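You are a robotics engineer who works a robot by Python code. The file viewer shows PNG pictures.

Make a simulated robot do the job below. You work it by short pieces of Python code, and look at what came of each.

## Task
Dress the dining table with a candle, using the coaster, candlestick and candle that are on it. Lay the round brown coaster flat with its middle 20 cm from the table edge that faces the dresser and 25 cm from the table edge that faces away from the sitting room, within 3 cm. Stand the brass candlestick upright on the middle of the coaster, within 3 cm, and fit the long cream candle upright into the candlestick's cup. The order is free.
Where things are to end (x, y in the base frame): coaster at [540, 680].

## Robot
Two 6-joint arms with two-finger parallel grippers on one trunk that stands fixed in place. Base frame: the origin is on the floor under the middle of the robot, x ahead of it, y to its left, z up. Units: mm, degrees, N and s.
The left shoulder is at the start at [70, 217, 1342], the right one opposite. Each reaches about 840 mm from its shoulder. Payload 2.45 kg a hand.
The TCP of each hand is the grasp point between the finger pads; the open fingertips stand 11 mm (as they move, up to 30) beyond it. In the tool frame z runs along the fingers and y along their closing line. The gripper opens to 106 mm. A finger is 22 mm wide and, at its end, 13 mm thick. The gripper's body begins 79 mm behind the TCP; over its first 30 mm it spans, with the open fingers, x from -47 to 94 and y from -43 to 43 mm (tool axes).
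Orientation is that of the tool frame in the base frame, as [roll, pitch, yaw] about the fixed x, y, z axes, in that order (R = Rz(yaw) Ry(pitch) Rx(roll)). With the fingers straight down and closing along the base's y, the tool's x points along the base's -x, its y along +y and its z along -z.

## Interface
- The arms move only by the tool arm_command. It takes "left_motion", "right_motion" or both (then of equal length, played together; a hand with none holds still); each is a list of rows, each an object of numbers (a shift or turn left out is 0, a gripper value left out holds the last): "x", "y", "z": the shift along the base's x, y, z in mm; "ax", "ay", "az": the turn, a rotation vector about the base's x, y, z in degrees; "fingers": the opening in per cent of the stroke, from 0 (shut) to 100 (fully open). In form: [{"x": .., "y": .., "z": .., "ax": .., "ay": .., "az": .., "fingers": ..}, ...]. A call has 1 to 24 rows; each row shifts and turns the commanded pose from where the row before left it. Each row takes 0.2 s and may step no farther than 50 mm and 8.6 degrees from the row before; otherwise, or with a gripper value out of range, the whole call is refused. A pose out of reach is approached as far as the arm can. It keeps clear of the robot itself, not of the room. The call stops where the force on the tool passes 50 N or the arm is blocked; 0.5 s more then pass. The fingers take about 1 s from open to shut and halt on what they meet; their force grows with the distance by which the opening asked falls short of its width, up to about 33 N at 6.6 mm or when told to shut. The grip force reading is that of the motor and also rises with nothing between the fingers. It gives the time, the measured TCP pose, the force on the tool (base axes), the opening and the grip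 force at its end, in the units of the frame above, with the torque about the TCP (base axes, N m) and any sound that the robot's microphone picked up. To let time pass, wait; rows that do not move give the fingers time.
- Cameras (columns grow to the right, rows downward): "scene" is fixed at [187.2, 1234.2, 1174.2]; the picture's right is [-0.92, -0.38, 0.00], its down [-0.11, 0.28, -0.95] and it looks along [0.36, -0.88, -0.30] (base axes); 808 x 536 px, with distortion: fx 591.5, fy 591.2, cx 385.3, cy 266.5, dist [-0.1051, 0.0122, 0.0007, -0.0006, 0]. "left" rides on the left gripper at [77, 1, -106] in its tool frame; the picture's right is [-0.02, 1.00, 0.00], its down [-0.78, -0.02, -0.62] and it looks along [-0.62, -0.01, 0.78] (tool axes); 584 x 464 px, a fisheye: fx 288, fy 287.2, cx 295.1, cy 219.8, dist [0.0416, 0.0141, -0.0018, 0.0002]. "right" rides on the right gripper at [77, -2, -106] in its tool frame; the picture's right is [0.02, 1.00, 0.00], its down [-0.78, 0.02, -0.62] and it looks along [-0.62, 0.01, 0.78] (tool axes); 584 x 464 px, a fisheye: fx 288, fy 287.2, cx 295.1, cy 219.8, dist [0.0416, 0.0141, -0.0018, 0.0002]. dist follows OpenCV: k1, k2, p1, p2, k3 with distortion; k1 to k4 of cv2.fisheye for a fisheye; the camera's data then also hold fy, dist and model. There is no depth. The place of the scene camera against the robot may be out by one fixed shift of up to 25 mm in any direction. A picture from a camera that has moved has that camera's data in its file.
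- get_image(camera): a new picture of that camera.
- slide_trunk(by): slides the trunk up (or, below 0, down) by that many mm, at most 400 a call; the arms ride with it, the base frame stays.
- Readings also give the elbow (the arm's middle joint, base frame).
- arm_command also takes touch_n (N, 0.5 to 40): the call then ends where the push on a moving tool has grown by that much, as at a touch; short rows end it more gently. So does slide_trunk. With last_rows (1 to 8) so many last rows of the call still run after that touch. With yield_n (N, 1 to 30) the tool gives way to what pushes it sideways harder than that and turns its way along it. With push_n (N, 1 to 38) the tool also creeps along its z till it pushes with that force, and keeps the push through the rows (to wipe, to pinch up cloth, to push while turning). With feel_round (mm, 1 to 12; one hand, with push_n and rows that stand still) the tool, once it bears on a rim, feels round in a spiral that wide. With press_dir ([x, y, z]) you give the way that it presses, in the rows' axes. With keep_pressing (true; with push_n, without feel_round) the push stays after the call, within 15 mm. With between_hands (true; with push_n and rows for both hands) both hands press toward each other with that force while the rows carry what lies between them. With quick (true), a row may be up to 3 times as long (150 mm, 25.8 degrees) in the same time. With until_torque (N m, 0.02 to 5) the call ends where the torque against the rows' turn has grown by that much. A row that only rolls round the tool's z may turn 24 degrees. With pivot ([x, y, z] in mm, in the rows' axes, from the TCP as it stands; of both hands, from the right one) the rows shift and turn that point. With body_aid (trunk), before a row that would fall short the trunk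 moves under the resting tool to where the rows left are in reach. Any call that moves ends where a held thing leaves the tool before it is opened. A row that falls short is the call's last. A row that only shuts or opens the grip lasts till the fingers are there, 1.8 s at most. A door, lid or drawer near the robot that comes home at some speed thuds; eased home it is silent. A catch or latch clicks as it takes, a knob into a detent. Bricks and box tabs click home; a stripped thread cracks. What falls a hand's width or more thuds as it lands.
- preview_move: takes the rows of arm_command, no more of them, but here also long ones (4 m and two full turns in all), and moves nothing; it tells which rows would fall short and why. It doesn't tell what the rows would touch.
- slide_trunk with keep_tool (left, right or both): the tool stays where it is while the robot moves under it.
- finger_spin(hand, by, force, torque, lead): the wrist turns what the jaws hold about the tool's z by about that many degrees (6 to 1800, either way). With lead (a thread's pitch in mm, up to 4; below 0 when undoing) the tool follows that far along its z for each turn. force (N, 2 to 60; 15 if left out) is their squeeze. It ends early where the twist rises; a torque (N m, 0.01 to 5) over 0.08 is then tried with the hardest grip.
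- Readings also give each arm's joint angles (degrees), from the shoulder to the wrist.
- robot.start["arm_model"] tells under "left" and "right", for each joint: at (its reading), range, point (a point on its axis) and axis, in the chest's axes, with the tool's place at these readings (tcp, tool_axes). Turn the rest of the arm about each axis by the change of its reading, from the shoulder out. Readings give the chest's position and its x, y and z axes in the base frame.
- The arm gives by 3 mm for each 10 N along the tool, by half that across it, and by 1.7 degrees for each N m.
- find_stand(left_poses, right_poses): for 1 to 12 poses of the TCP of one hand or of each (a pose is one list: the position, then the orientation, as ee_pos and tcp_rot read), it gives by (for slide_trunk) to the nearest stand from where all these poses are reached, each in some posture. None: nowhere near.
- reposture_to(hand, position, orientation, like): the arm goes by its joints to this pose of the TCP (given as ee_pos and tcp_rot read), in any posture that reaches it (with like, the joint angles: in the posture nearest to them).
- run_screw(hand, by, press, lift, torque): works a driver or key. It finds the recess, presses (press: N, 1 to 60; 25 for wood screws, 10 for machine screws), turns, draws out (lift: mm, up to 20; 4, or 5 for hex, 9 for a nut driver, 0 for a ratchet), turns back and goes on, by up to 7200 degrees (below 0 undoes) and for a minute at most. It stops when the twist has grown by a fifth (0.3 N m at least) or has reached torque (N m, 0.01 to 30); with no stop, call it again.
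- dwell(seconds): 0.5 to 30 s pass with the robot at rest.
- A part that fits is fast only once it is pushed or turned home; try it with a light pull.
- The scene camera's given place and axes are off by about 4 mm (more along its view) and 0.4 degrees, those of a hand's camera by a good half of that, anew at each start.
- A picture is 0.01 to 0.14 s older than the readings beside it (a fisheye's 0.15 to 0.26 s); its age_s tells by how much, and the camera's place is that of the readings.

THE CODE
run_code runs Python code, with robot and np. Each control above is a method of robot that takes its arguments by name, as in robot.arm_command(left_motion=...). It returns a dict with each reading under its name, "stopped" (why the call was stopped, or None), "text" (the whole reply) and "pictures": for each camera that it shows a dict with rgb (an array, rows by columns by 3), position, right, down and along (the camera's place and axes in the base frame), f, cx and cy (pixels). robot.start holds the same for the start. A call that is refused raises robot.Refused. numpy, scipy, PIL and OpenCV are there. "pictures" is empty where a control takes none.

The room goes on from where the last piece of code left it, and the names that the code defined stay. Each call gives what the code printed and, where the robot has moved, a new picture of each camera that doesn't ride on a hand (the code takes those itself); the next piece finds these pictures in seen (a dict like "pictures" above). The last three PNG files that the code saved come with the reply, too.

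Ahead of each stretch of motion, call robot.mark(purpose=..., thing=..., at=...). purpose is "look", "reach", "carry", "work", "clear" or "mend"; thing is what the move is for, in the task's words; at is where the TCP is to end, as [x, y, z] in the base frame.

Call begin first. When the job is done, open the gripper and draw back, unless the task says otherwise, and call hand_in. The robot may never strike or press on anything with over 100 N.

Request:
begin()

```text
The code runs in /workdir/runs/start0.
time: 0.0
left_ee_pos: [641.9, 216.8, 1093.4]
left_tcp_rot: [180.0, -0.1, 179.9]
left_wrist_force: [0.3, 0.5, -0.5]
left_torque: [-0.02, -0.01, 0.01]
left_width: 106.0
left_grip_force: 0.1
left_joint angles: [55.3, 0.0, 0.0, 59.9, -0.1, -115.0, -0.1]
left_elbow: [330.5, 217.0, 1197.0]
right_ee_pos: [640.9, -217.6, 1027.7]
right_tcp_rot: [179.9, -0.1, -179.9]
right_wrist_force: [-0.6, -0.3, -0.1]
right_torque: [0.0, 0.0, 0.02]
right_width: 106.1
right_grip_force: 0.1
right_joint angles: [50.7, 0.0, 0.0, 56.3, 0.0, -106.8, 0.0]
right_elbow: [320.3, -216.6, 1176.5]
trunk travel left (down, up): [-815.0, 125.0]
chest position: [6.1, -0.0, 1347.8]
chest axes: [[1.0, 0.0, -0.0042], [0.0, 1.0, 0.0], [0.0042, 0.0, 1.0]]
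at 0 s; pictures: scene
```

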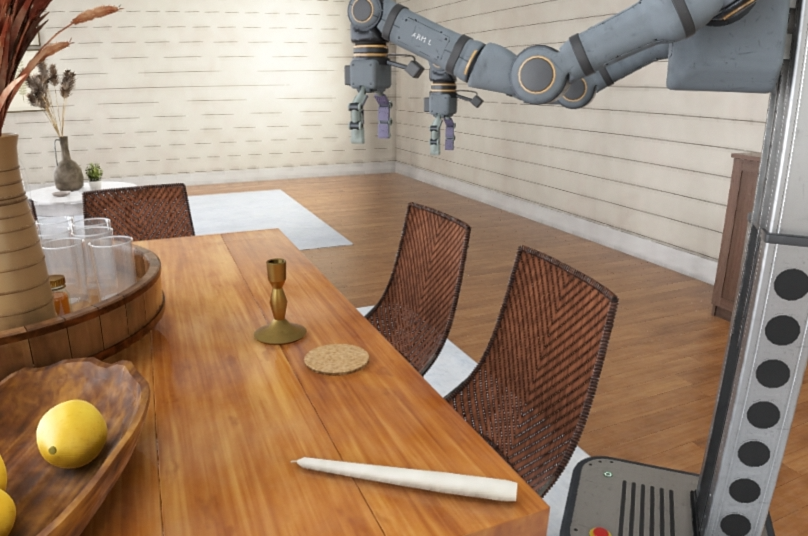

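```python
from PIL import Image
import json
print({k:(v if k not in('pictures',) else None) for k,v in robot.start.items()})
P={}
for c in ['scene','left','right']:
    r=robot.get_image(camera=c)
    p=r['pictures'][c]; P[c]=p
    print(c,{k:v for k,v in p.items() if k!='rgb'})
    im=Image.fromarray(p['rgb']); im=im.resize((im.width*2,im.height*2),Image.LANCZOS); im.save(f'{c}0.png')
```

```text
{'stopped': None, 'text': 'time: 0.0\nleft_ee_pos: [641.9, 216.8, 1093.4]\nleft_tcp_rot: [180.0, -0.1, 179.9]\nleft_wrist_force: [0.3, 0.5, -0.5]\nleft_torque: [-0.02, -0.01, 0.01]\nleft_width: 106.0\nleft_grip_force: 0.1\nleft_joint angles: [55.3, 0.0, 0.0, 59.9, -0.1, -115.0, -0.1]\nleft_elbow: [330.5, 217.0, 1197.0]\nright_ee_pos: [640.9, -217.6, 1027.7]\nright_tcp_rot: [179.9, -0.1, -179.9]\nright_wrist_force: [-0.6, -0.3, -0.1]\nright_torque: [0.0, 0.0, 0.02]\nright_width: 106.1\nright_grip_force: 0.1\nright_joint angles: [50.7, 0.0, 0.0, 56.3, 0.0, -106.8, 0.0]\nright_elbow: [320.3, -216.6, 1176.5]\ntrunk travel left (down, up): [-815.0, 125.0]\nchest position: [6.1, -0.0, 1347.8]\nchest axes: [[1.0, 0.0, -0.0042], [0.0, 1.0, 0.0], [0.0042, 0.0, 1.0]]', 'time': 0.0, 'left_ee_pos': [641.9, 216.8, 1093.4], 'left_tcp_rot': [180.0, -0.1, 179.9], 'left_wrist_force': [0.3, 0.5, -0.5], 'left_torque': [-0.02, -0.01, 0.01], 'left_width': 106.0, 'left_grip_force': 0.1, 'left_joint angles': [55.3, 0.0, 0.0, 59.9, -0.1, -115.0, -0.1], 'left_elbow': [330.5, 217.0, 1197.0], 'right_ee_pos': [640.9, -217.6, 1027.7], 'right_tcp_rot': [179.9, -0.1, -179.9], 'right_wrist_force': [-0.6, -0.3, -0.1], 'right_torque': [0.0, 0.0, 0.02], 'right_width': 106.1, 'right_grip_force': 0.1, 'right_joint angles': [50.7, 0.0, 0.0, 56.3, 0.0, -106.8, 0.0], 'right_elbow': [320.3, -216.6, 1176.5], 'trunk travel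 left (down, up)': [-815.0, 125.0], 'chest position': [6.1, -0.0, 1347.8], 'chest axes': [[1.0, 0.0, -0.0042], [0.0, 1.0, 0.0], [0.0042, 0.0, 1.0]], 'pictures': None, 'arm_model': {'left': {'at': [55.32, -0.04, 0.0, 59.9, -0.07, -115.05, -0.07], 'range': [[-66.0, 170.0], [-23.0, 147.0], [0.0, 0.0], [2.0, 144.0], [-164.0, 164.0], [-115.0, 55.0], [-172.0, 172.0]], 'point': [[64.4, 147.6, -4.3], [64.4, 216.6, -4.3], [138.0, 216.6, -54.8], [326.5, 216.4, -148.2], [432.4, 216.4, -130.5], [630.3, 216.3, -36.3], [630.7, 216.4, -91.3]], 'axis': [[0.0, -1.0, 0.0], [0.5656, 0.0, 0.8247], [0.0, 0.0, 0.0], [-0.0005, -1.0, 0.0003], [-0.9029, 0.0003, -0.4299], [0.0, -1.0, -0.0008], [-0.0072, -0.0008, 1.0]], 'slides': [False, False, False, False, False, False, False], 'tcp': [631.9, 216.5, -253.3], 'tool_axes': [[-1.0, 0.0013, -0.0072], [0.0013, 1.0, 0.0008], [0.0072, 0.0008, -1.0]]}, 'right': {'at': [50.68, 0.0, 0.0, 56.3, 0.0, -106.81, 0.0], 'range': [[-66.0, 170.0], [-23.0, 147.0], [0.0, 0.0], [2.0, 144.0], [-164.0, 164.0], [-115.0, 55.0], [-172.0, 172.0]], 'point': [[64.4, -147.7, -4.3], [64.4, -216.7, -4.3], [133.7, -216.7, -60.6], [314.1, -216.7, -168.9], [421.4, -216.7, -166.6], [630.7, -216.7, -101.7], [631.1, -216.7, -156.7]], 'axis': [[0.0, -1.0, 0.0], [-0.6303, 0.0, -0.7763], [0.0, 0.0, 0.0], [0.0, -1.0, 0.0], [0.9551, 0.0, 0.2962], [0.0, -1.0, 0.0], [0.0073, 0.0, -1.0]], 'slides': [False, False, False, False, False, False, False], 'tcp': [632.3, -216.7, -318.7], 'tool_axes': [[-1.0, 0.0001, -0.0073], [0.0001, 1.0, 0.0], [0.0073, 0.0, -1.0]]}}}
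scene {'position': array([ 187.2, 1234.2, 1174.2]), 'right': array([-0.9243, -0.3818,  0.    ]), 'down': array([-0.1149,  0.2783, -0.9536]), 'along': array([ 0.364 , -0.8814, -0.3011]), 'f': 591.5, 'cx': 385.3, 'cy': 266.5, 'fy': 591.2, 'dist': array([-0.1051,  0.0122,  0.0007, -0.0006,  0.    ]), 'model': 'radial', 'age_s': 0.102}
left {'position': array([ 565. ,  218.9, 1197.8]), 'right': array([0.0232, 0.9997, 0.002 ]), 'down': array([ 0.7844, -0.0194,  0.62  ]), 'along': array([ 0.6199, -0.0128, -0.7846]), 'f': 288.0, 'cx': 295.1, 'cy': 219.8, 'fy': 287.2, 'dist': array([ 0.0416,  0.0141, -0.0018,  0.0002]), 'model': 'fisheye', 'age_s': 0.168}
right {'position': array([ 563.2, -217. , 1134.7]), 'right': array([-0.0218,  0.9998, -0.0019]), 'down': array([0.7832, 0.0182, 0.6215]), 'along': array([ 0.6214,  0.0121, -0.7834]), 'f': 288.0, 'cx': 295.1, 'cy': 219.8, 'fy': 287.2, 'dist': array([ 0.0416,  0.0141, -0.0018,  0.0002]), 'model': 'fisheye', 'age_s': 0.167}
at 0 s; pictures: scene0.png, left0.png, right0.png
```

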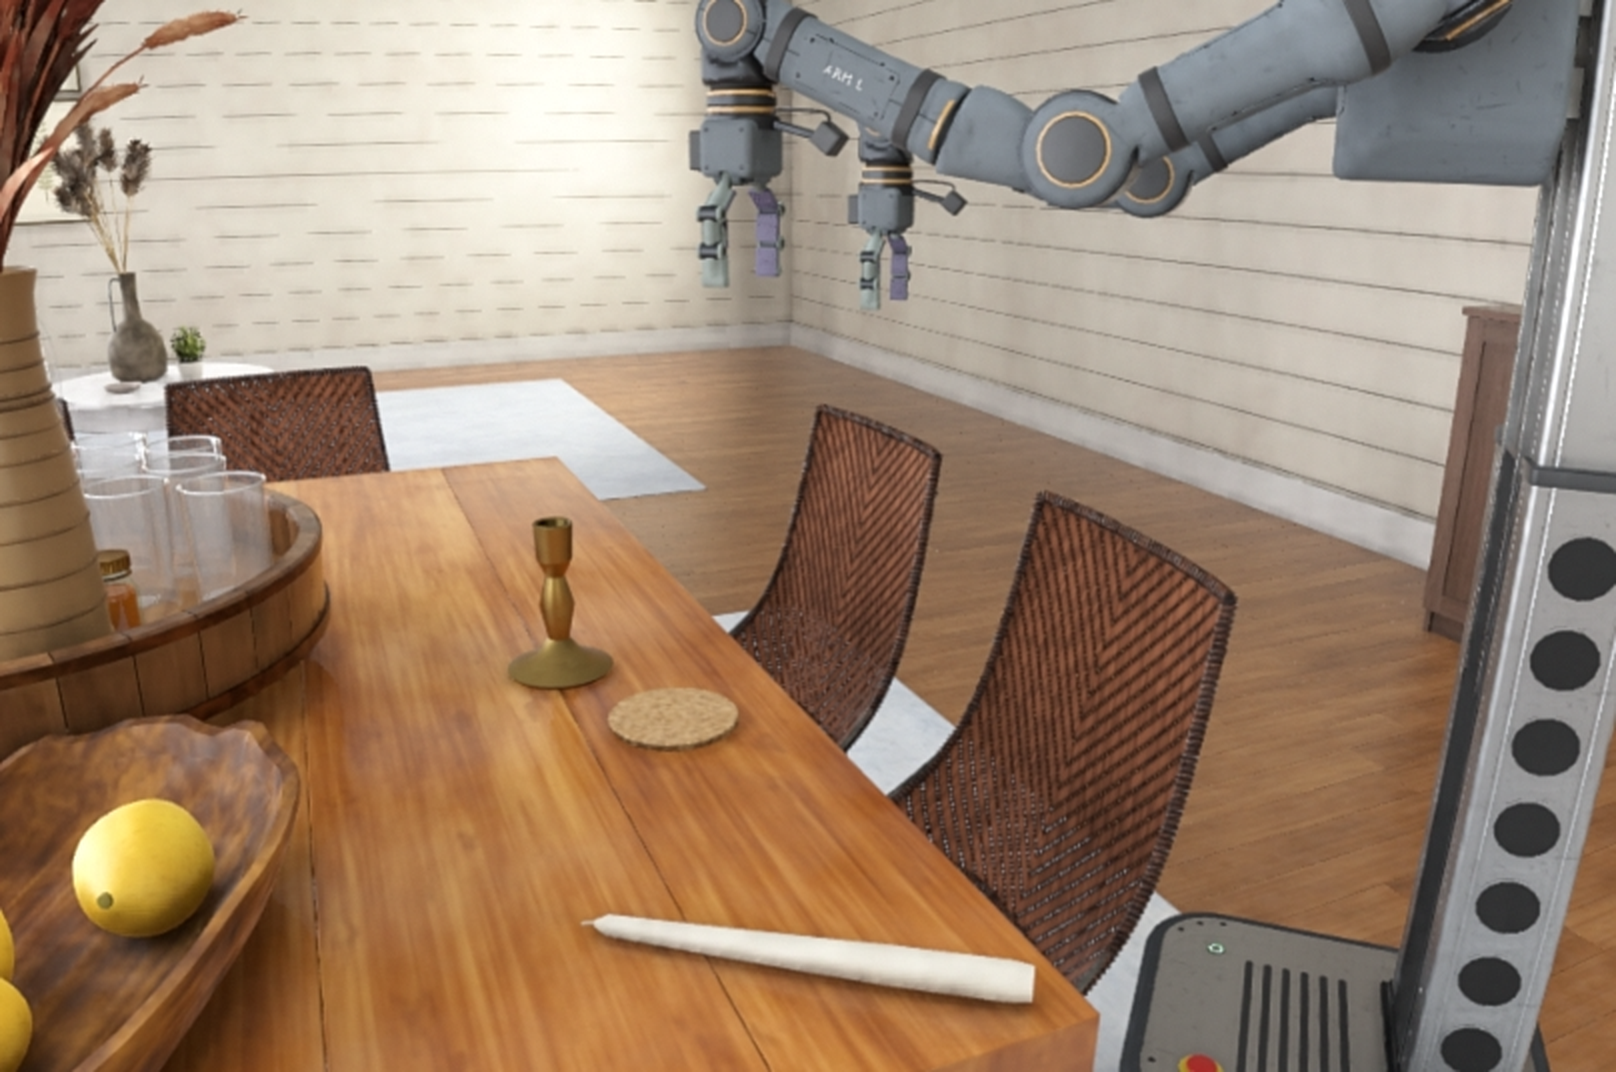

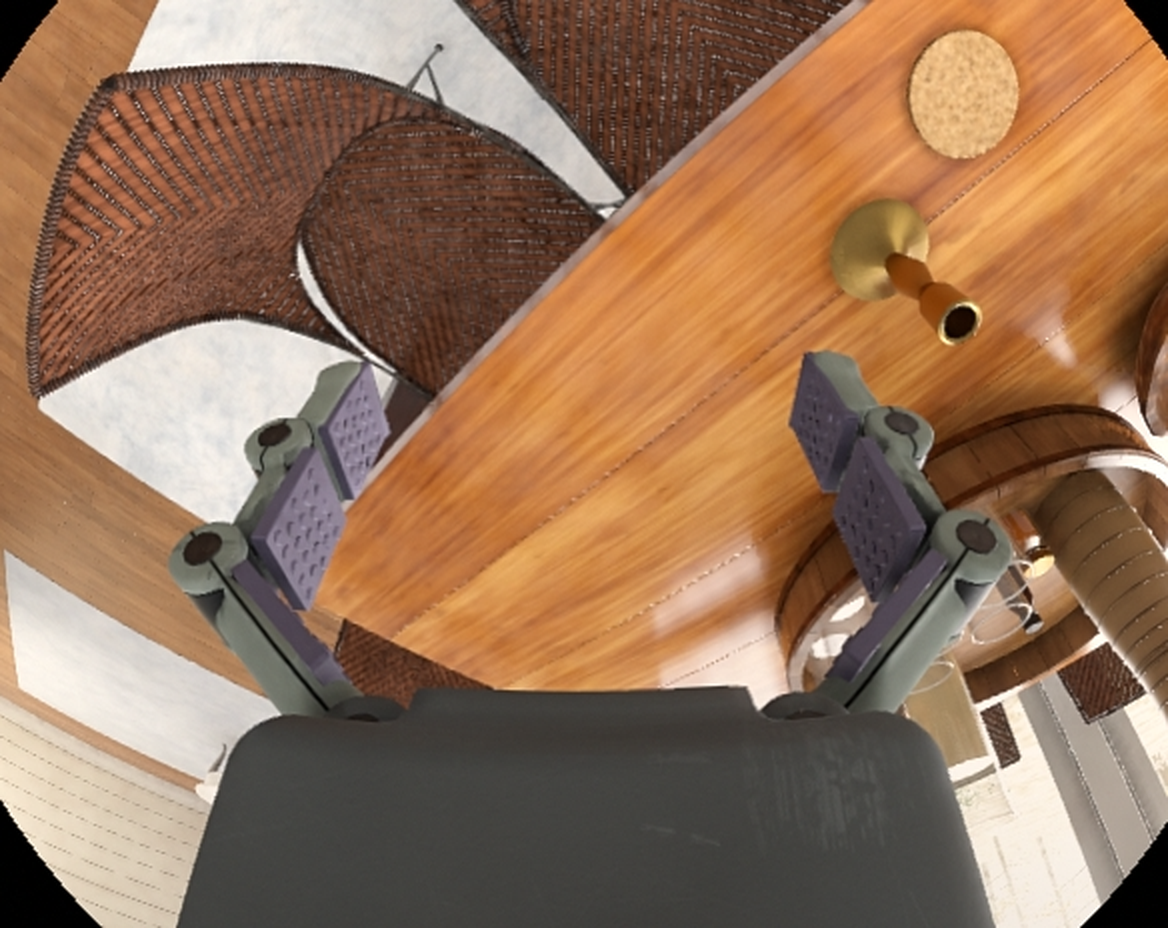

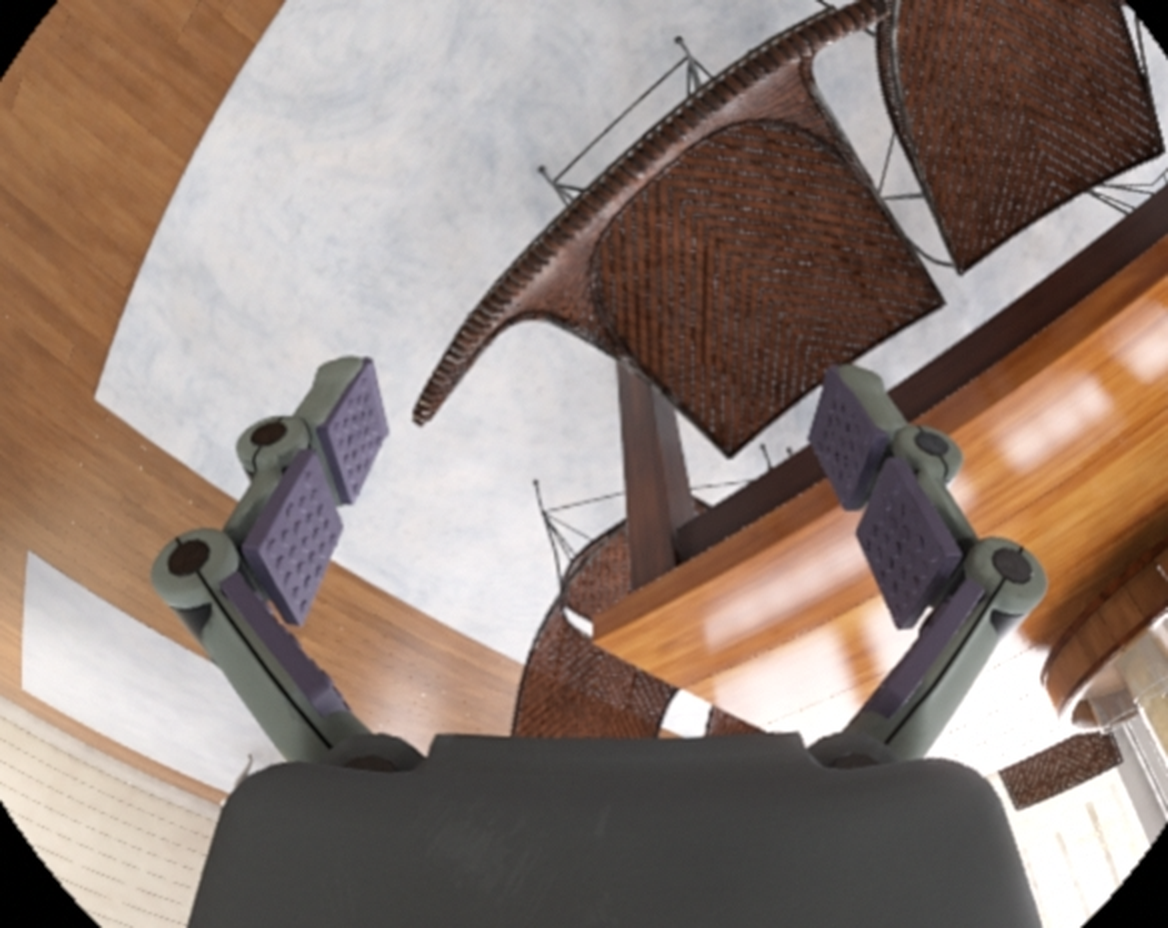

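```python
import cv2
from scipy.spatial.transform import Rotation as Rot
np.set_printoptions(precision=1,suppress=True)
def Kof(p): return np.array([[p['f'],0,p['cx']],[0,p['fy'],p['cy']],[0,0,1.]])
def Rof(p): return np.array([p['right'],p['down'],p['along']]).T
def ray(p,u,v):
    pt=np.array([[[u,v]]],float)
    if p['model']=='fisheye': n=cv2.fisheye.undistortPoints(pt,Kof(p),np.array(p['dist'],float))[0,0]
    else: n=cv2.undistortPointsIter(pt,Kof(p),np.array(p['dist'],float),None,None,(3,50,1e-9))[0,0]
    d=Rof(p)@np.array([n[0],n[1],1.]); return np.array(p['position'],float),d/np.linalg.norm(d)
def proj(p,X):
    X=np.atleast_2d(np.array(X,float)); c=(X-p['position'])@Rof(p)
    if p['model']=='fisheye':
        r=np.hypot(c[:,0],c[:,1]); th=np.arctan2(r,c[:,2]); k=p['dist']
        td=th*(1+k[0]*th**2+k[1]*th**4+k[2]*th**6+k[3]*th**8)
        return np.c_[p['f']*td*c[:,0]/r+p['cx'],p['fy']*td*c[:,1]/r+p['cy']]
    return cv2.projectPoints(c,np.zeros(3),np.zeros(3),Kof(p),np.array(p['dist'],float))[0][:,0]
def onz(p,u,v,z):
    o,d=ray(p,u,v); return o+d*(z-o[2])/d[2]
def tri(*obs):
    A=np.zeros((3,3));b=np.zeros(3);rs=[ray(*o) for o in obs]
    for o,d in rs:
        M=np.eye(3)-np.outer(d,d);A+=M;b+=M@o
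    X=np.linalg.solve(A,b)
    return X,[round(float(np.linalg.norm(np.cross(X-o,d))),1) for o,d in rs]
def crop(p,box,s,name,grid=20):
    from PIL import ImageDraw
    im=Image.fromarray(p['rgb']).crop(box); im=im.resize((im.width*s,im.height*s),Image.BICUBIC)
    d=ImageDraw.Draw(im)
    if grid:
        for x in range((box[0]//grid+1)*grid,box[2],grid):
            X=(x-box[0]+.5)*s; d.line([X,0,X,8],fill=(0,255,255)); d.text((X+2,8),str(x),fill=(0,255,255))
        for y in range((box[1]//grid+1)*grid,box[3],grid):
            Y=(y-box[1]+.5)*s; d.line([0,Y,8,Y],fill=(0,255,255)); d.text((10,Y-4),str(y),fill=(0,255,255))
    im.save(name); return im
S=P['scene'];L=P['left'];R_=P['right']
print('coaster',tri((S,336.5,358.5),(L,481.5,47)))
print('cup top',tri((S,276,261),(L,479.5,161.5)))
print('base',tri((S,280,333),(L,440,124.5)))
print('far corner',tri((S,278,228.5),(R_,297,321)))
crop(S,(230,240,400,390),7,'a.png');crop(L,(400,0,530,190),6,'b.png');crop(S,(270,430,570,536),5,'c.png')
```

```text
coaster (array([572.6, 503.6, 766.7]), [2.4, 2.4])
cup top (array([707.6, 452.4, 895.7]), [4.9, 4.9])
base (array([706.7, 453.5, 767. ]), [3.7, 3.7])
far corner (array([1129.5, -202.1,  771.2]), [14.1, 14.1])
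at 0 s; pictures: a.png, b.png, c.png
```

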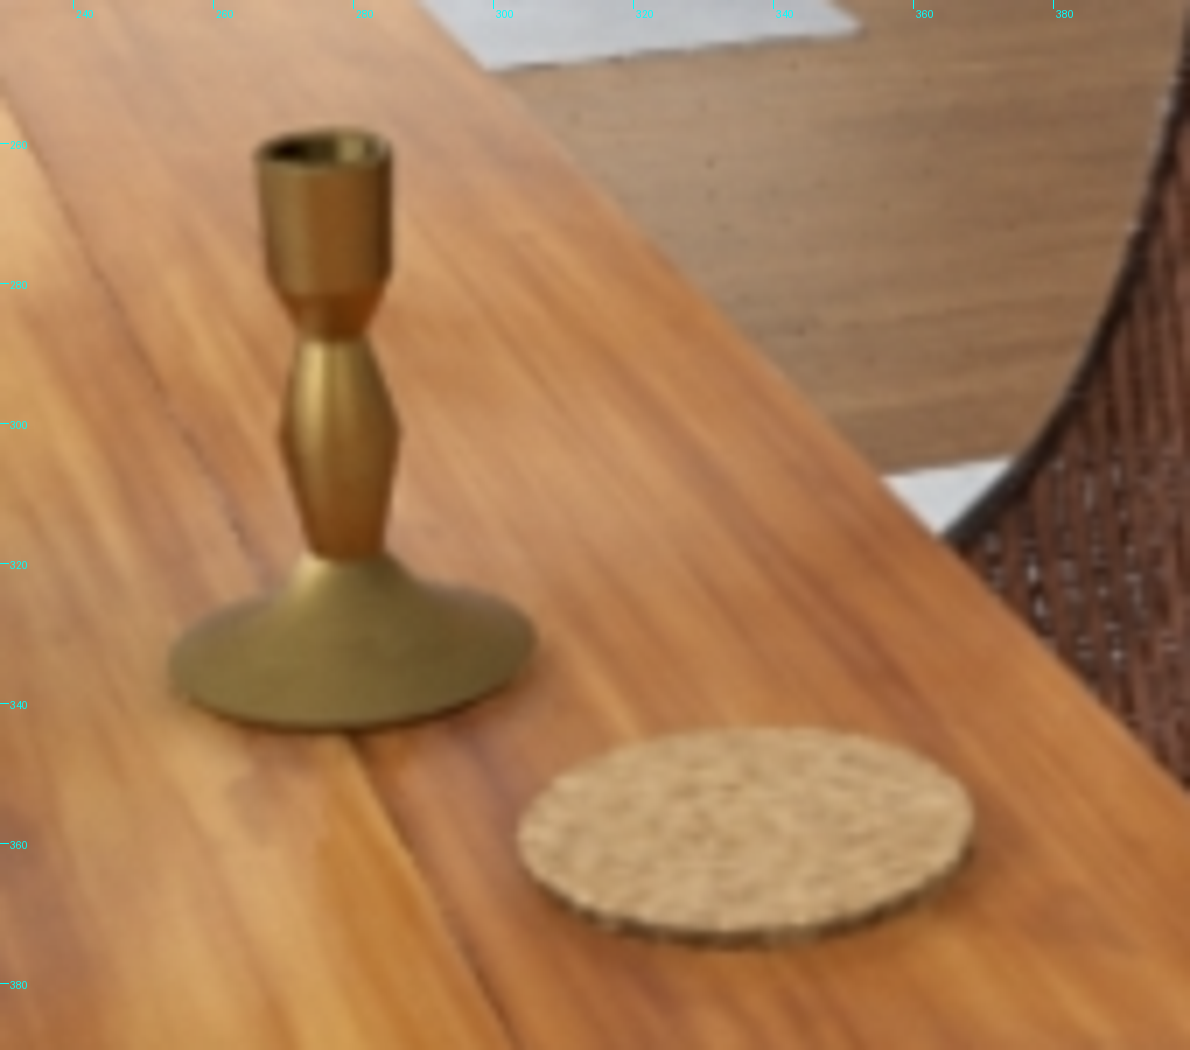

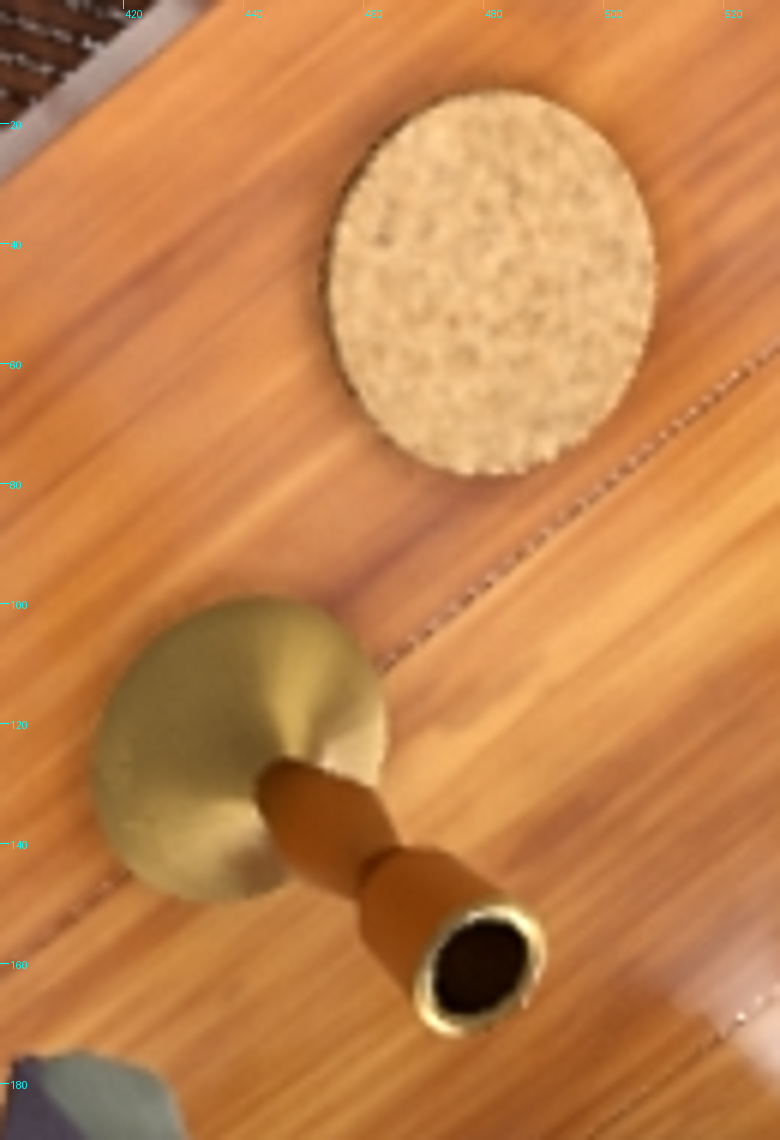

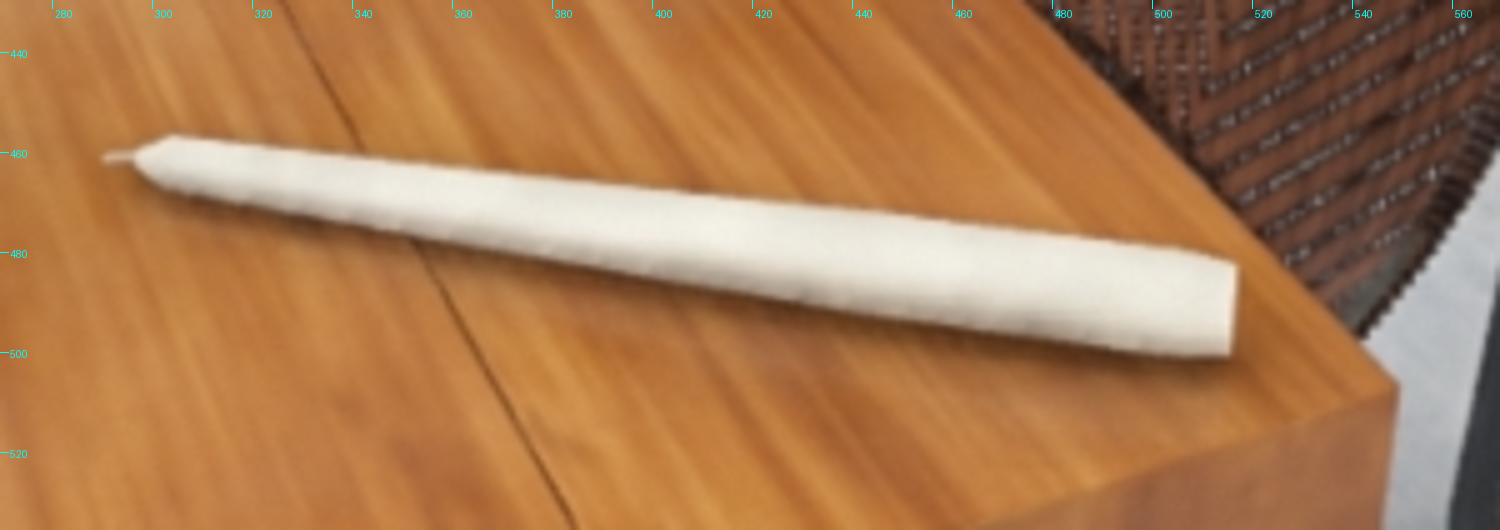

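```python
for z in (750,762):
    print(z)
    for n,uv in dict(corner=(549,506),e1=(465,534),e2=(400,349),far=(278,228.5)).items(): print(n,onz(S,*uv,z))
    print('tip',onz(S,296,461.5,z+7),'butt',onz(S,516,491.5,z+10))
    print('coaster',onz(S,336,357.5,z+5),onz(L,481.5,46.5,z+5),'edges',np.linalg.norm(onz(S,303.5,359.5,z+5)-onz(S,368.5,356.5,z+5)),np.linalg.norm(onz(L,483,14.5,z+5)-onz(L,480,78.5,z+5)))
    print('stick',onz(S,280,332.5,z+2),onz(L,439.5,124,z+2),np.linalg.norm(onz(S,253.5,334.5,z+2)-onz(S,306.5,331,z+2)))
def top(p,z,x0,x1,y0,y1,s=1.):
    xs=np.arange(x1,x0,-1/s);ys=np.arange(y1,y0,-1/s)
    Y,X=np.meshgrid(ys,xs); pts=np.c_[X.ravel(),Y.ravel(),np.full(X.size,z)]
    uv=proj(p,pts).reshape(X.shape+(2,)).astype(np.float32)
    im=cv2.remap(p['rgb'],uv[...,0],uv[...,1],cv2.INTER_CUBIC).copy()
    for x in range(int(x0//50+1)*50,int(x1),50):
        cv2.line(im,(0,int((x1-x)*s)),(im.shape[1] if x%100==0 else 10,int((x1-x)*s)),(0,255,255),1);cv2.putText(im,str(x),(2,int((x1-x)*s)-2),0,.4,(0,255,255))
    for y in range(int(y0//50+1)*50,int(y1),50):
        cv2.line(im,(int((y1-y)*s),0),(int((y1-y)*s),im.shape[0] if y%100==0 else 10),(0,255,255),1);cv2.putText(im,str(y),(int((y1-y)*s)+2,12),0,.4,(0,255,255))
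    return im
im=top(S,762,100,1100,100,1100);cv2.circle(im,(1100-680,1100-540),48,(255,0,0),1);Image.fromarray(im).save('a.png')
im=top(L,762,100,1100,100,1100);cv2.circle(im,(1100-680,1100-540),48,(255,0,0),1);Image.fromarray(im).save('b.png')
im=crop(S,(330,60,490,170),8,'c.png')
from PIL import ImageDraw
d=ImageDraw.Draw(im)
for tcp in ([641.9, 216.8, 1093.4],[640.9, -217.6, 1027.7]):
    for sy in (-1,1):
        for sx in(-11,11):
            for yy in (53,66):
                u,v=proj(S,np.array(tcp)+[sx,sy*yy,-11])[0]; u=(u-330+.5)*8;v=(v-60+.5)*8; d.ellipse([u-3,v-3,u+3,v+3],fill=(255,0,0))
im.save('c.png')
```

```text
750
corner [219.8 702.4 750. ]
e1 [291.8 774.3 750. ]
e2 [504.5 402.2 750. ]
far [1142.9 -235.3  750. ]
tip [501.5 742.8 757. ] butt [255.5 704.  760. ]
coaster [583.2 480.  755. ] [574.3 512.4 755. ] edges 102.7674349745517 104.15974274051152
stick [721.5 425.  752. ] [714.5 462.7 752. ] 92.33466269698026
762
corner [218.9 717.5 762. ]
e1 [288.8 787.3 762. ]
e2 [495.5 425.8 762. ]
far [1115.9 -193.7  762. ]
tip [492.5 756.9 769. ] butt [253.5 719.4 772. ]
coaster [571.9 501.6 767. ] [574.  504.5 767. ] edges 99.82561908787554 101.33698548467117
stick [706.4 448.  764. ] [710.5 456.1 764. ] 89.71027626314869
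at 0 s; pictures: a.png, b.png, c.png
```

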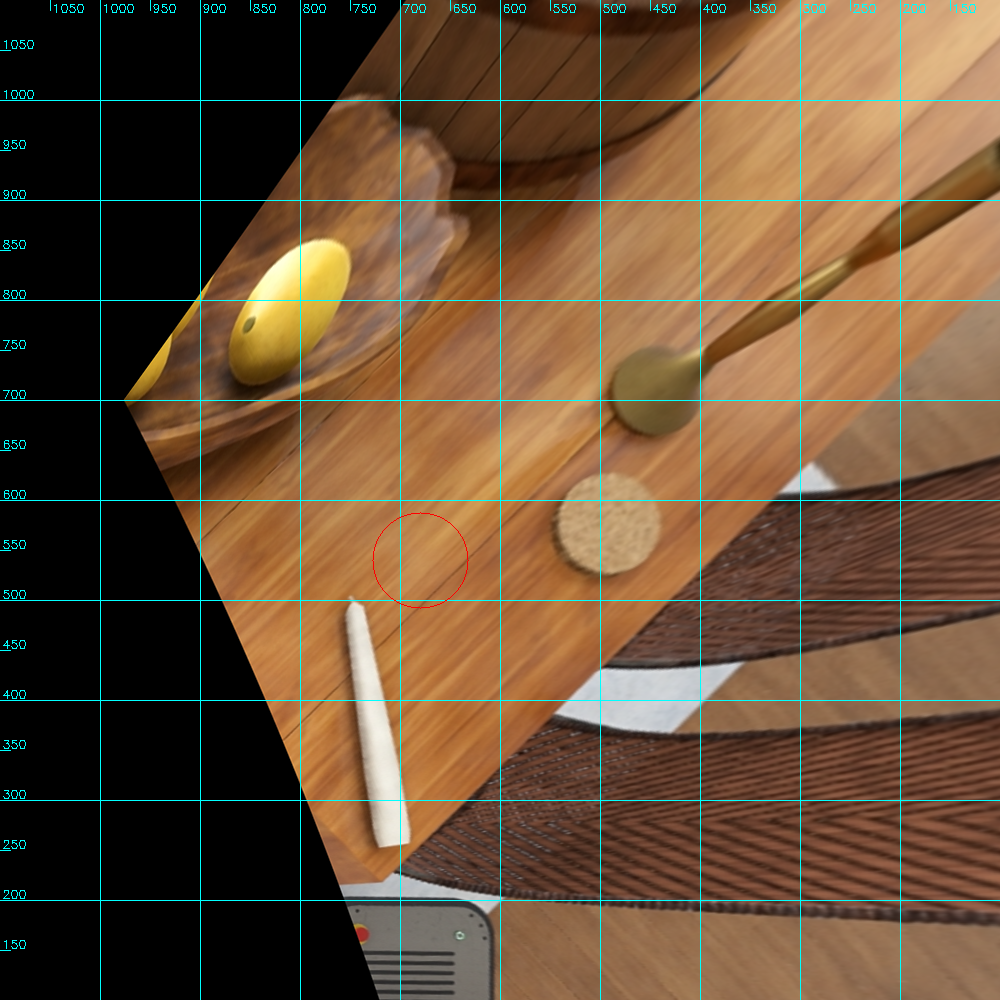

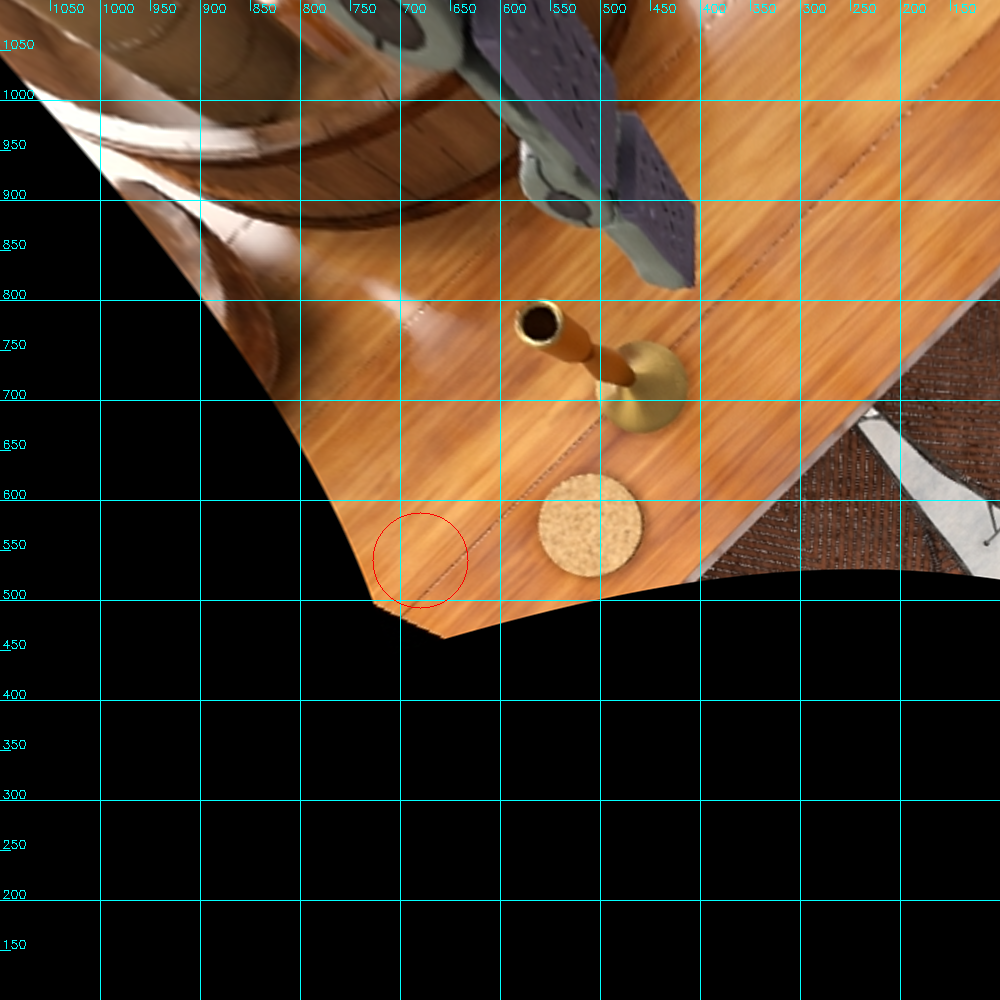

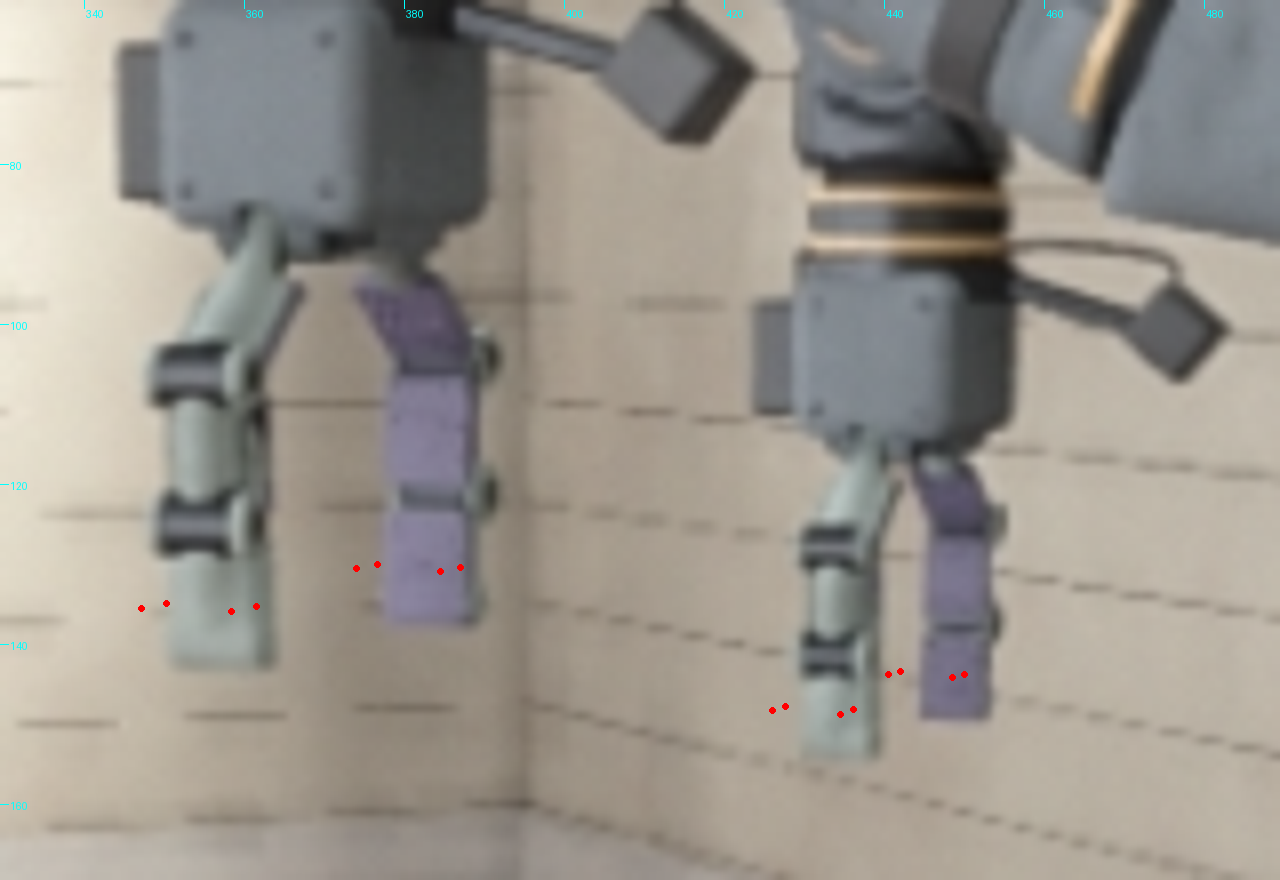

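```python
from scipy.optimize import least_squares
def adj(p,x):
    q=dict(p); Rr=Rot.from_rotvec(np.radians(x[3:6])).as_matrix()
    q['position']=np.array(p['position'])+x[:3]
    for k in('right','down','along'): q[k]=Rr@np.array(p[k])
    return q
def c2p(X,Y,box,s): return (X/s-.5+box[0],Y/s-.5+box[1])
b=(330,60)
known=[(np.array([641.9,216.8+59.5,1082.4]),c2p(222,668,b,8)),(np.array([641.9,216.8-53,1082.4]),c2p(428,626,b,8)),
       (np.array([640.9,-217.6+59.5,1016.7]),c2p(842,759,b,8)),(np.array([640.9,-217.6-53,1016.7]),c2p(954,718,b,8))]
pairs=[((336,357.5),L,(481.5,46.5)),((275.7,260.7),L,(479.5,161.2)),((280,332.5),L,(439.5,124)),((278,228.5),R_,(297,321))]
def res(x):
    q=adj(S,x[:6]); l=adj(L,x[6:12]); r_=adj(R_,x[12:18]); o=[x[:3]/14,x[3:6]/.3,x[6:9]/1.5,x[9:12]/.2,x[12:15]/1.5,x[15:18]/.2]
    for X,uv in known: o.append((proj(q,X)[0]-uv)/.7)
    for i,(a,c,bb) in enumerate(pairs):
        X=x[18+3*i:21+3*i]; o.append((proj(q,X)[0]-a)/.6); o.append((proj(l if c is L else r_,X)[0]-bb)/.6)
    o.append([(x[20]-5-x[29])/2,(x[26]-2-x[29])/2,(x[21]-x[24])/1,(x[22]-x[25])/1])
    return np.concatenate(o)
x0=np.r_[np.zeros(18),572,503,767,707,452,895,707,453,767,1129,-202,771]
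so=least_squares(res,x0);print(np.round(so.x[:6],2),so.x[18:].reshape(-1,3),so.cost)
print(np.sqrt(np.diag(np.linalg.inv(so.jac.T@so.jac))))
SX=so.x[:6].copy();S2=adj(S,SX)
print('chair2 far top',tri((S2,410,202.5),(L,19,197)),tri((S2,470,227),(L,54,39)), tri((S2,410,202.5),(R_,209,211)))
for z in (850,880): print('chair1',onz(S2,520,246,z),onz(S2,617,297,z))
AM=robot.start['arm_model']['left']
def fk(q,chest):
    T=np.eye(4);pts=[]
    for i in range(7):
        p=np.array(AM['point'][i]);a=np.array(AM['axis'][i]);pts.append(T[:3,:3]@p+T[:3,3])
        if np.linalg.norm(a)<.5: continue
        Rr=Rot.from_rotvec(a/np.linalg.norm(a)*np.radians(q[i]-AM['at'][i])).as_matrix()
        M=np.eye(4);M[:3,:3]=Rr;M[:3,3]=p-Rr@p;T=T@M
    C=np.array(robot.start['chest axes']).T
    tcp=T[:3,:3]@np.array(AM['tcp'])+T[:3,3];Rt=T[:3,:3]@np.array(AM['tool_axes']).T
    return C@tcp+chest,C@Rt,[C@p+chest for p in pts]
print(fk(AM['at'],np.array([6.1,0,1347.8])))
```

```text
[-1.6 -7.3  8.7 -0.1 -0.2  0.5] [[ 577.1  498.2  779.9]
 [ 709.8  449.4  906.4]
 [ 709.5  449.6  778.9]
 [1135.5 -202.   776.3]] 7.572719330788621
[6.3 8.3 3.2 0.1 0.2 0.2 1.4 1.5 1.4 0.2 0.2 0.2 1.5 1.5 1.4 0.2 0.2 0.2
 1.8 2.9 3.1 1.7 2.5 2.2 1.8 2.6 3.1 4.8 2.9 3. ]
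chair2 far top (array([ 761.1, -301.5,  861.8]), [2.3, 2.3]) (array([529.8, -86.8, 859.5]), [2.1, 2.1]) (array([ 767.1, -318.3,  859.7]), [2.4, 2.4])
chair1 [394.2  -2.3 850. ] [185.6 252.7 850. ]
chair1 [375.4 108.5 880. ] [185.6 340.5 880. ]
(array([ 636.9,  216.5, 1091.8]), array([[-1.,  0.,  0.],
       [ 0.,  1.,  0.],
       [-0.,  0., -1.]]), [array([  70.5,  147.6, 1343.2]), array([  70.5,  216.6, 1343.2]), array([ 143.9,  216.6, 1292.4]), array([ 332. ,  216.4, 1198.2]), array([ 438. ,  216.4, 1215.5]), array([ 636.2,  216.3, 1308.9]), array([ 636.4,  216.4, 1253.9])])
at 0 s; pictures: none, as the robot has not moved
```

```python
lo=np.array([r[0] for r in AM['range']]);hi=np.array([r[1] for r in AM['range']]);act=[0,1,3,4,5,6]
def ik(pos,Rm,cz,q0):
    ch=np.array([6.1,0,cz])
    def f(x):
        q=np.zeros(7);q[act]=x;t,Rt,_=fk(q,ch)
        return np.r_[t-pos,300*Rot.from_matrix(Rt@Rm.T).as_rotvec()]
    s=least_squares(f,np.clip(np.array(q0,float)[act],lo[act]+.01,hi[act]-.01),bounds=(lo[act],hi[act]))
    q=np.zeros(7);q[act]=s.x;return q,np.linalg.norm(s.fun),fk(q,ch)[2]
def ori(az,tilt):
    a,t=np.radians([az,tilt]);h=np.array([np.cos(a),np.sin(a),0]);Z=np.array([0,0,1.])
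    z=np.sin(t)*h-np.cos(t)*Z;x=-np.cos(t)*h-np.sin(t)*Z;return np.array([x,np.cross(z,x),z]).T
q0=[40,30,0,50,0,-70,0]
for cz in (1290,1250,1210,1170):
    print('chest',cz)
    for n,p,az,t in [('co pick',(577,498,792),30,22),('co pick',(577,498,792),30,28),('co put',(540,680,792),45,22),('co put',(540,680,792),45,28),('st pick',(710,450,890),25,45),('st put',(540,680,895),40,45),('ca pick',(330,728,805),9,0),('ca pick',(330,728,805),9,-20),('ca put',(540,680,960),20,90),('ca put',(540,680,960),45,90),('ca put',(540,680,960),30,70),('ca put',(540,680,960),9,70)]:
        q,e,pts=ik(np.array(p,float),ori(az,t),cz,q0);print(' ',n,az,t,q,round(e,1),'elbow',pts[3])
```

```text
chest 1290
  co pick 30 22 [ 24.4  28.3   0.   54.9  19.9 -61.7  15.9] 0.0 elbow [ 205.6  357.8 1059.2]
  co pick 30 28 [ 19.1  28.6   0.   60.7  18.  -56.4  19.6] 0.0 elbow [ 183.9  359.1 1048.3]
  co put 45 22 [ 46.8  38.8   0.   10.9  25.9 -43.6   4.2] 22.9 elbow [ 259.8  403.1 1148.4]
  co put 45 28 [ 45.3  38.2   0.   10.9  25.9 -37.3   5. ] 10.6 elbow [ 257.5  400.7 1142.1]
  st pick 25 45 [ 35.1  19.1   0.   53.2   2.2 -46.5  19. ] 0.0 elbow [ 256.4  314.1 1072.5]
  st put 40 45 [ 10.4  50.9   0.   63.   29.7 -41.6  29.6] 0.0 elbow [ 133.3  447.5 1106.1]
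  ca pick 9 0 [ 34.7  54.4   0.   10.9  45.8 -68.1 -49.9] 7.0 elbow [ 193.3  458.7 1160.1]
  ca pick 9 -20 [ 40.8  50.6   0.   10.9  24.3 -79.3 -41.8] 45.8 elbow [ 216.3  446.6 1162. ]
  ca put 20 90 [-3.4 51.6  0.  57.2 39.5 23.8 17. ] 0.0 elbow [  88.9  449.6 1099. ]
  ca put 45 90 [  0.2  43.5   0.   67.1 -71.1 -32.7 121.1] 0.0 elbow [ 100.7  421.5 1069.7]
  ca put 30 70 [-10.2  61.6   0.   74.8 -11.8 -15.4  81.9] 0.0 elbow [  74.5  478.4 1141. ]
  ca put 9 70 [ -6.2  62.9   0.   59.9 151.9 -18.1 -89.1] 0.0 elbow [  85.2  481.5 1147.5]
chest 1250
  co pick 30 22 [ 22.7  31.    0.   63.5  21.7 -68.6  18. ] 0.0 elbow [ 196.2  369.7 1021.5]
  co pick 30 28 [ 17.5  31.5   0.   69.   19.9 -63.1  21.6] 0.0 elbow [ 175.1  372.2 1012.5]
  co put 45 22 [ 50.9  40.2   0.   10.9  24.  -48.4   3.7] 7.3 elbow [ 265.5  408.7 1125.1]
  co put 45 28 [ 37.9  41.    0.   27.6  27.1 -48.3  10.7] 0.0 elbow [ 231.8  411.6 1086.3]
  st pick 25 45 [ 34.8  20.5   0.   60.5   3.6 -53.5  18.7] 0.0 elbow [ 253.8  320.6 1033.4]
  st put 40 45 [  8.1  56.1   0.   69.3  33.  -46.   32.7] 0.0 elbow [ 123.1  463.7 1085.5]
  ca pick 9 0 [ 21.9  59.3   0.   28.5  55.2 -76.2 -42.1] 0.0 elbow [ 154.7  472.3 1115.3]
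  ca pick 9 -20 [ 45.1  52.3   0.   10.9  21.5 -83.9 -42.9] 33.2 elbow [ 220.1  452.1 1137.9]
  ca put 20 90 [-10.6  59.2   0.   66.5  61.   21.7   4. ] 0.0 elbow [  71.5  472.2 1090.3]
  ca put 45 90 [ -3.8  49.6   0.   75.4 -57.5 -35.8 112.8] 0.0 elbow [  87.2  443.1 1050.9]
  ca put 30 70 [-17.6  72.6   0.   80.7 -11.1 -19.3  93.9] 0.0 elbow [  71.9  500.6 1151.8]
  ca put 9 70 [-13.4  71.7   0.   66.  164.  -14.4 -90.5] 2.6 elbow [  77.6  499.1 1147.8]
chest 1210
  co pick 30 22 [ 22.3  33.6   0.   70.2  23.7 -74.7  19.8] 0.0 elbow [191.9 381.4 987.5]
  co pick 30 28 [ 17.1  34.5   0.   75.5  22.2 -69.1  23.4] 0.0 elbow [171.  385.1 979.8]
  co put 45 22 [ 43.4  42.9   0.   27.7  26.8 -59.5   8.6] 0.0 elbow [ 241.8  419.  1067.3]
  co put 45 28 [ 31.6  44.6   0.   41.8  29.6 -56.9  15.8] 0.0 elbow [ 206.6  425.4 1040.3]
  st pick 25 45 [ 35.7  21.7   0.   66.    4.8 -59.8  18.2] 0.0 elbow [255.7 326.6 998.1]
  st put 40 45 [  6.6  61.7   0.   74.1  37.  -49.6  35.2] 0.0 elbow [ 116.1  478.5 1068.7]
  ca pick 9 0 [ 11.8  65.5   0.   40.5  64.9 -79.9 -35.6] 0.0 elbow [ 124.5  487.5 1090.9]
  ca pick 9 -20 [ 49.7  53.9   0.   10.9  18.2 -88.5 -44.1] 22.4 elbow [ 223.4  457.  1114.7]
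  ca put 20 90 [-19.   69.5   0.   73.9  84.1  24.1  -7.8] 0.0 elbow [  64.5  495.3 1097.2]
  ca put 45 90 [ -7.4  56.8   0.   82.2 -46.3 -39.8 108.3] 0.0 elbow [  78.8  465.6 1040.1]
  ca put 30 70 [-30.4  90.    0.   83.8 -17.5 -23.3 120.9] 7.3 elbow [  96.   514.1 1190.4]
  ca put 9 70 [-15.1  77.9   0.   67.3 164.  -14.2 -84.1] 14.2 elbow [  82.8  507.5 1137.5]
chest 1170
  co pick 30 22 [ 23.   36.2   0.   75.3  25.7 -80.4  21.2] 0.0 elbow [191.6 392.3 956. ]
  co pick 30 28 [ 17.7  37.5   0.   80.7  24.5 -74.7  24.8] 0.0 elbow [170.6 397.6 949.5]
  co put 45 22 [ 39.   45.9   0.   39.5  29.4 -67.5  12.3] 0.0 elbow [ 223.6  430.3 1023.1]
  co put 45 28 [ 29.2  48.    0.   50.1  31.8 -63.3  18.6] 0.0 elbow [ 193.5  437.6 1006. ]
  st pick 25 45 [ 37.6  22.8   0.   70.    5.8 -65.7  17.7] 0.0 elbow [261.1 331.7 965.9]
  st put 40 45 [  5.8  67.4   0.   77.7  41.4 -52.5  37.1] 0.0 elbow [ 111.5  491.2 1054.5]
  ca pick 9 0 [  4.4  72.3   0.   47.6  73.9 -81.5 -31.5] 0.0 elbow [ 106.9  500.1 1077.7]
  ca pick 9 -20 [ 54.9  55.3   0.   10.9  14.3 -93.  -45.3] 13.5 elbow [ 226.1  461.2 1092.2]
  ca put 20 90 [-37.9  90.    0.   78.6 108.1  37.7  -7.4] 3.8 elbow [  93.8  514.1 1147.3]
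  ca put 45 90 [-11.5  65.9   0.   87.8 -36.6 -44.3 107.8] 0.0 elbow [  75.3  488.2 1040.5]
  ca put 30 70 [-24.2  90.    0.   83.6  -3.4 -22.6 105. ] 24.9 elbow [  97.4  514.1 1153.3]
  ca put 9 70 [-15.8  83.4   0.   67.3 164.  -15.3 -78.6] 25.6 elbow [  89.6  512.1 1124.3]
at 0 s; pictures: none, as the robot has not moved
```

```python
from scipy.spatial.transform import Slerp
from scipy.interpolate import CubicSpline, PchipInterpolator
last=robot.start
def pose(r=None):
    r=r or last; return np.array(r['left_ee_pos'],float),Rot.from_euler('xyz',r['left_tcp_rot'],degrees=True).as_matrix()
def torows(ps,Rs,fs=None):
    rows=[]
    for i in range(1,len(ps)):
        d=ps[i]-ps[i-1];w=np.degrees(Rot.from_matrix(Rs[i]@Rs[i-1].T).as_rotvec())
        row=dict(zip(['x','y','z','ax','ay','az'],map(float,np.r_[d,w])))
        if fs is not None and fs[i] is not None: row['fingers']=float(fs[i])
        rows.append(row)
    return rows
def ease(n):
    v=np.minimum(1,np.minimum(np.arange(n)+.7,n-np.arange(n)-.3)/max(1,n*.28)); return np.r_[0,np.cumsum(v)/v.sum()].clip(0,1)
def line(p1,R1=None,n=8,via=None):
    p0,R0=pose();R1=R0 if R1 is None else R1;s=ease(n)
    W=np.array([p0]+[np.array(v,float) for v in (via or [])]+[np.array(p1,float)])
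    t=np.r_[0,np.cumsum(np.linalg.norm(np.diff(W,axis=0),axis=1)+1e-6)];t/=t[-1]
    ps=PchipInterpolator(t,W)(s);Rs=Slerp([0,1],Rot.from_matrix([R0,R1]))(s).as_matrix()
    return torows(ps,Rs)
def mx(rows): return max(np.linalg.norm([r.get(k,0) for k in 'xyz']) for r in rows),max(np.linalg.norm([r.get(k,0) for k in('ax','ay','az')]) for r in rows)
def show(r):
    global last; last=r
    print('\n'.join(l for l in r['text'].split('\n') if not l.startswith('right_') or l.startswith('right_ee')));print('stopped',r['stopped'])
def snap(c='left',name=None,s=2):
    p=robot.get_image(camera=c)['pictures'][c]
    if name:
        im=Image.fromarray(p['rgb']); im.resize((im.width*s,im.height*s),Image.LANCZOS).save(name)
    return p
Rc=ori(32,22);G=np.array([577,498,793.])+3*np.array([np.cos(np.radians(32)),np.sin(np.radians(32)),0])
pre=G-90*Rc[:,2]
rows=line(pre+[0,0,140],Rc,n=10);print(pre,mx(rows))
rr=[dict(z=float(d)) for d in np.diff(ease(10))*55]
print(robot.preview_move(left_motion=rows,right_motion=rr)['text'])
```

```text
[551.  481.7 876.4] (np.float64(38.00655633377597), np.float64(5.077488862320668))
every row is in reach
at 0 s; pictures: scene
```

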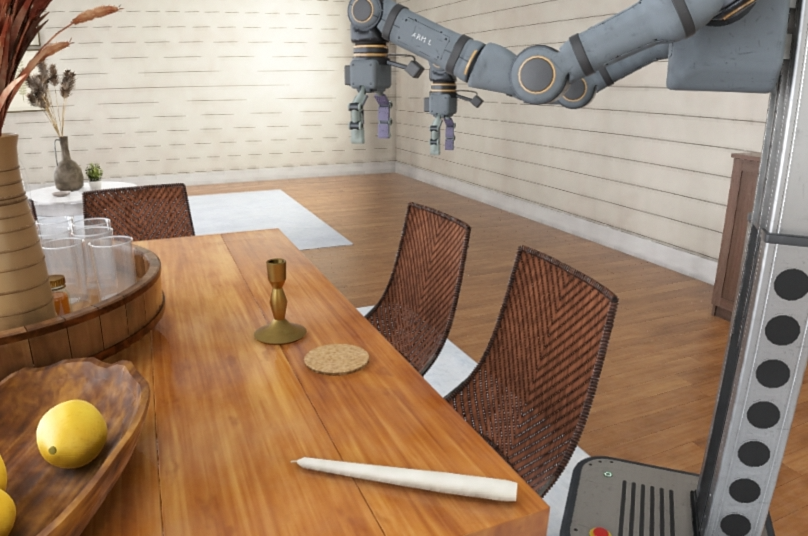

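```python
robot.mark(purpose='reach',thing='round brown coaster',at=[float(v) for v in G])
show(robot.arm_command(left_motion=rows,right_motion=rr))
L1=snap('left','a.png');S1=snap('scene');r1=last
print({k:v for k,v in L1.items() if k!='rgb'})
```

```text
time: 3.4
left_ee_pos: [547.7, 481.4, 1016.8]
left_tcp_rot: [-180.0, 22.1, -147.8]
left_wrist_force: [0.4, -0.6, 0.0]
left_torque: [-0.02, -0.01, 0.0]
left_width: 106.0
left_grip_force: 0.0
left_joint angles: [16.2, 43.1, 0.0, 90.8, 31.5, -87.7, 31.2]
left_elbow: [159.5, 418.4, 1143.2]
right_ee_pos: [639.5, -215.6, 1081.6]
left joints allow a turn about the tool's z of: [200.0, -140.0]
right joints allow a turn about the tool's z of: [170.0, -170.0]
trunk travel left (down, up): [-815.0, 125.0]
chest position: [4.8, 1.0, 1347.5]
chest axes: [[1.0, 0.0, -0.0034], [0.0, 1.0, -0.001], [0.0034, 0.001, 1.0]]
stopped None
{'position': array([ 453. ,  425.8, 1085.3]), 'right': array([-0.5,  0.9,  0. ]), 'down': array([0.4, 0.2, 0.9]), 'along': array([ 0.7,  0.5, -0.5]), 'f': 288.0, 'cx': 295.1, 'cy': 219.8, 'fy': 287.2, 'dist': array([ 0.,  0., -0.,  0.]), 'model': 'fisheye', 'age_s': 0.166}
at 3 s; pictures: scene, a.png
```

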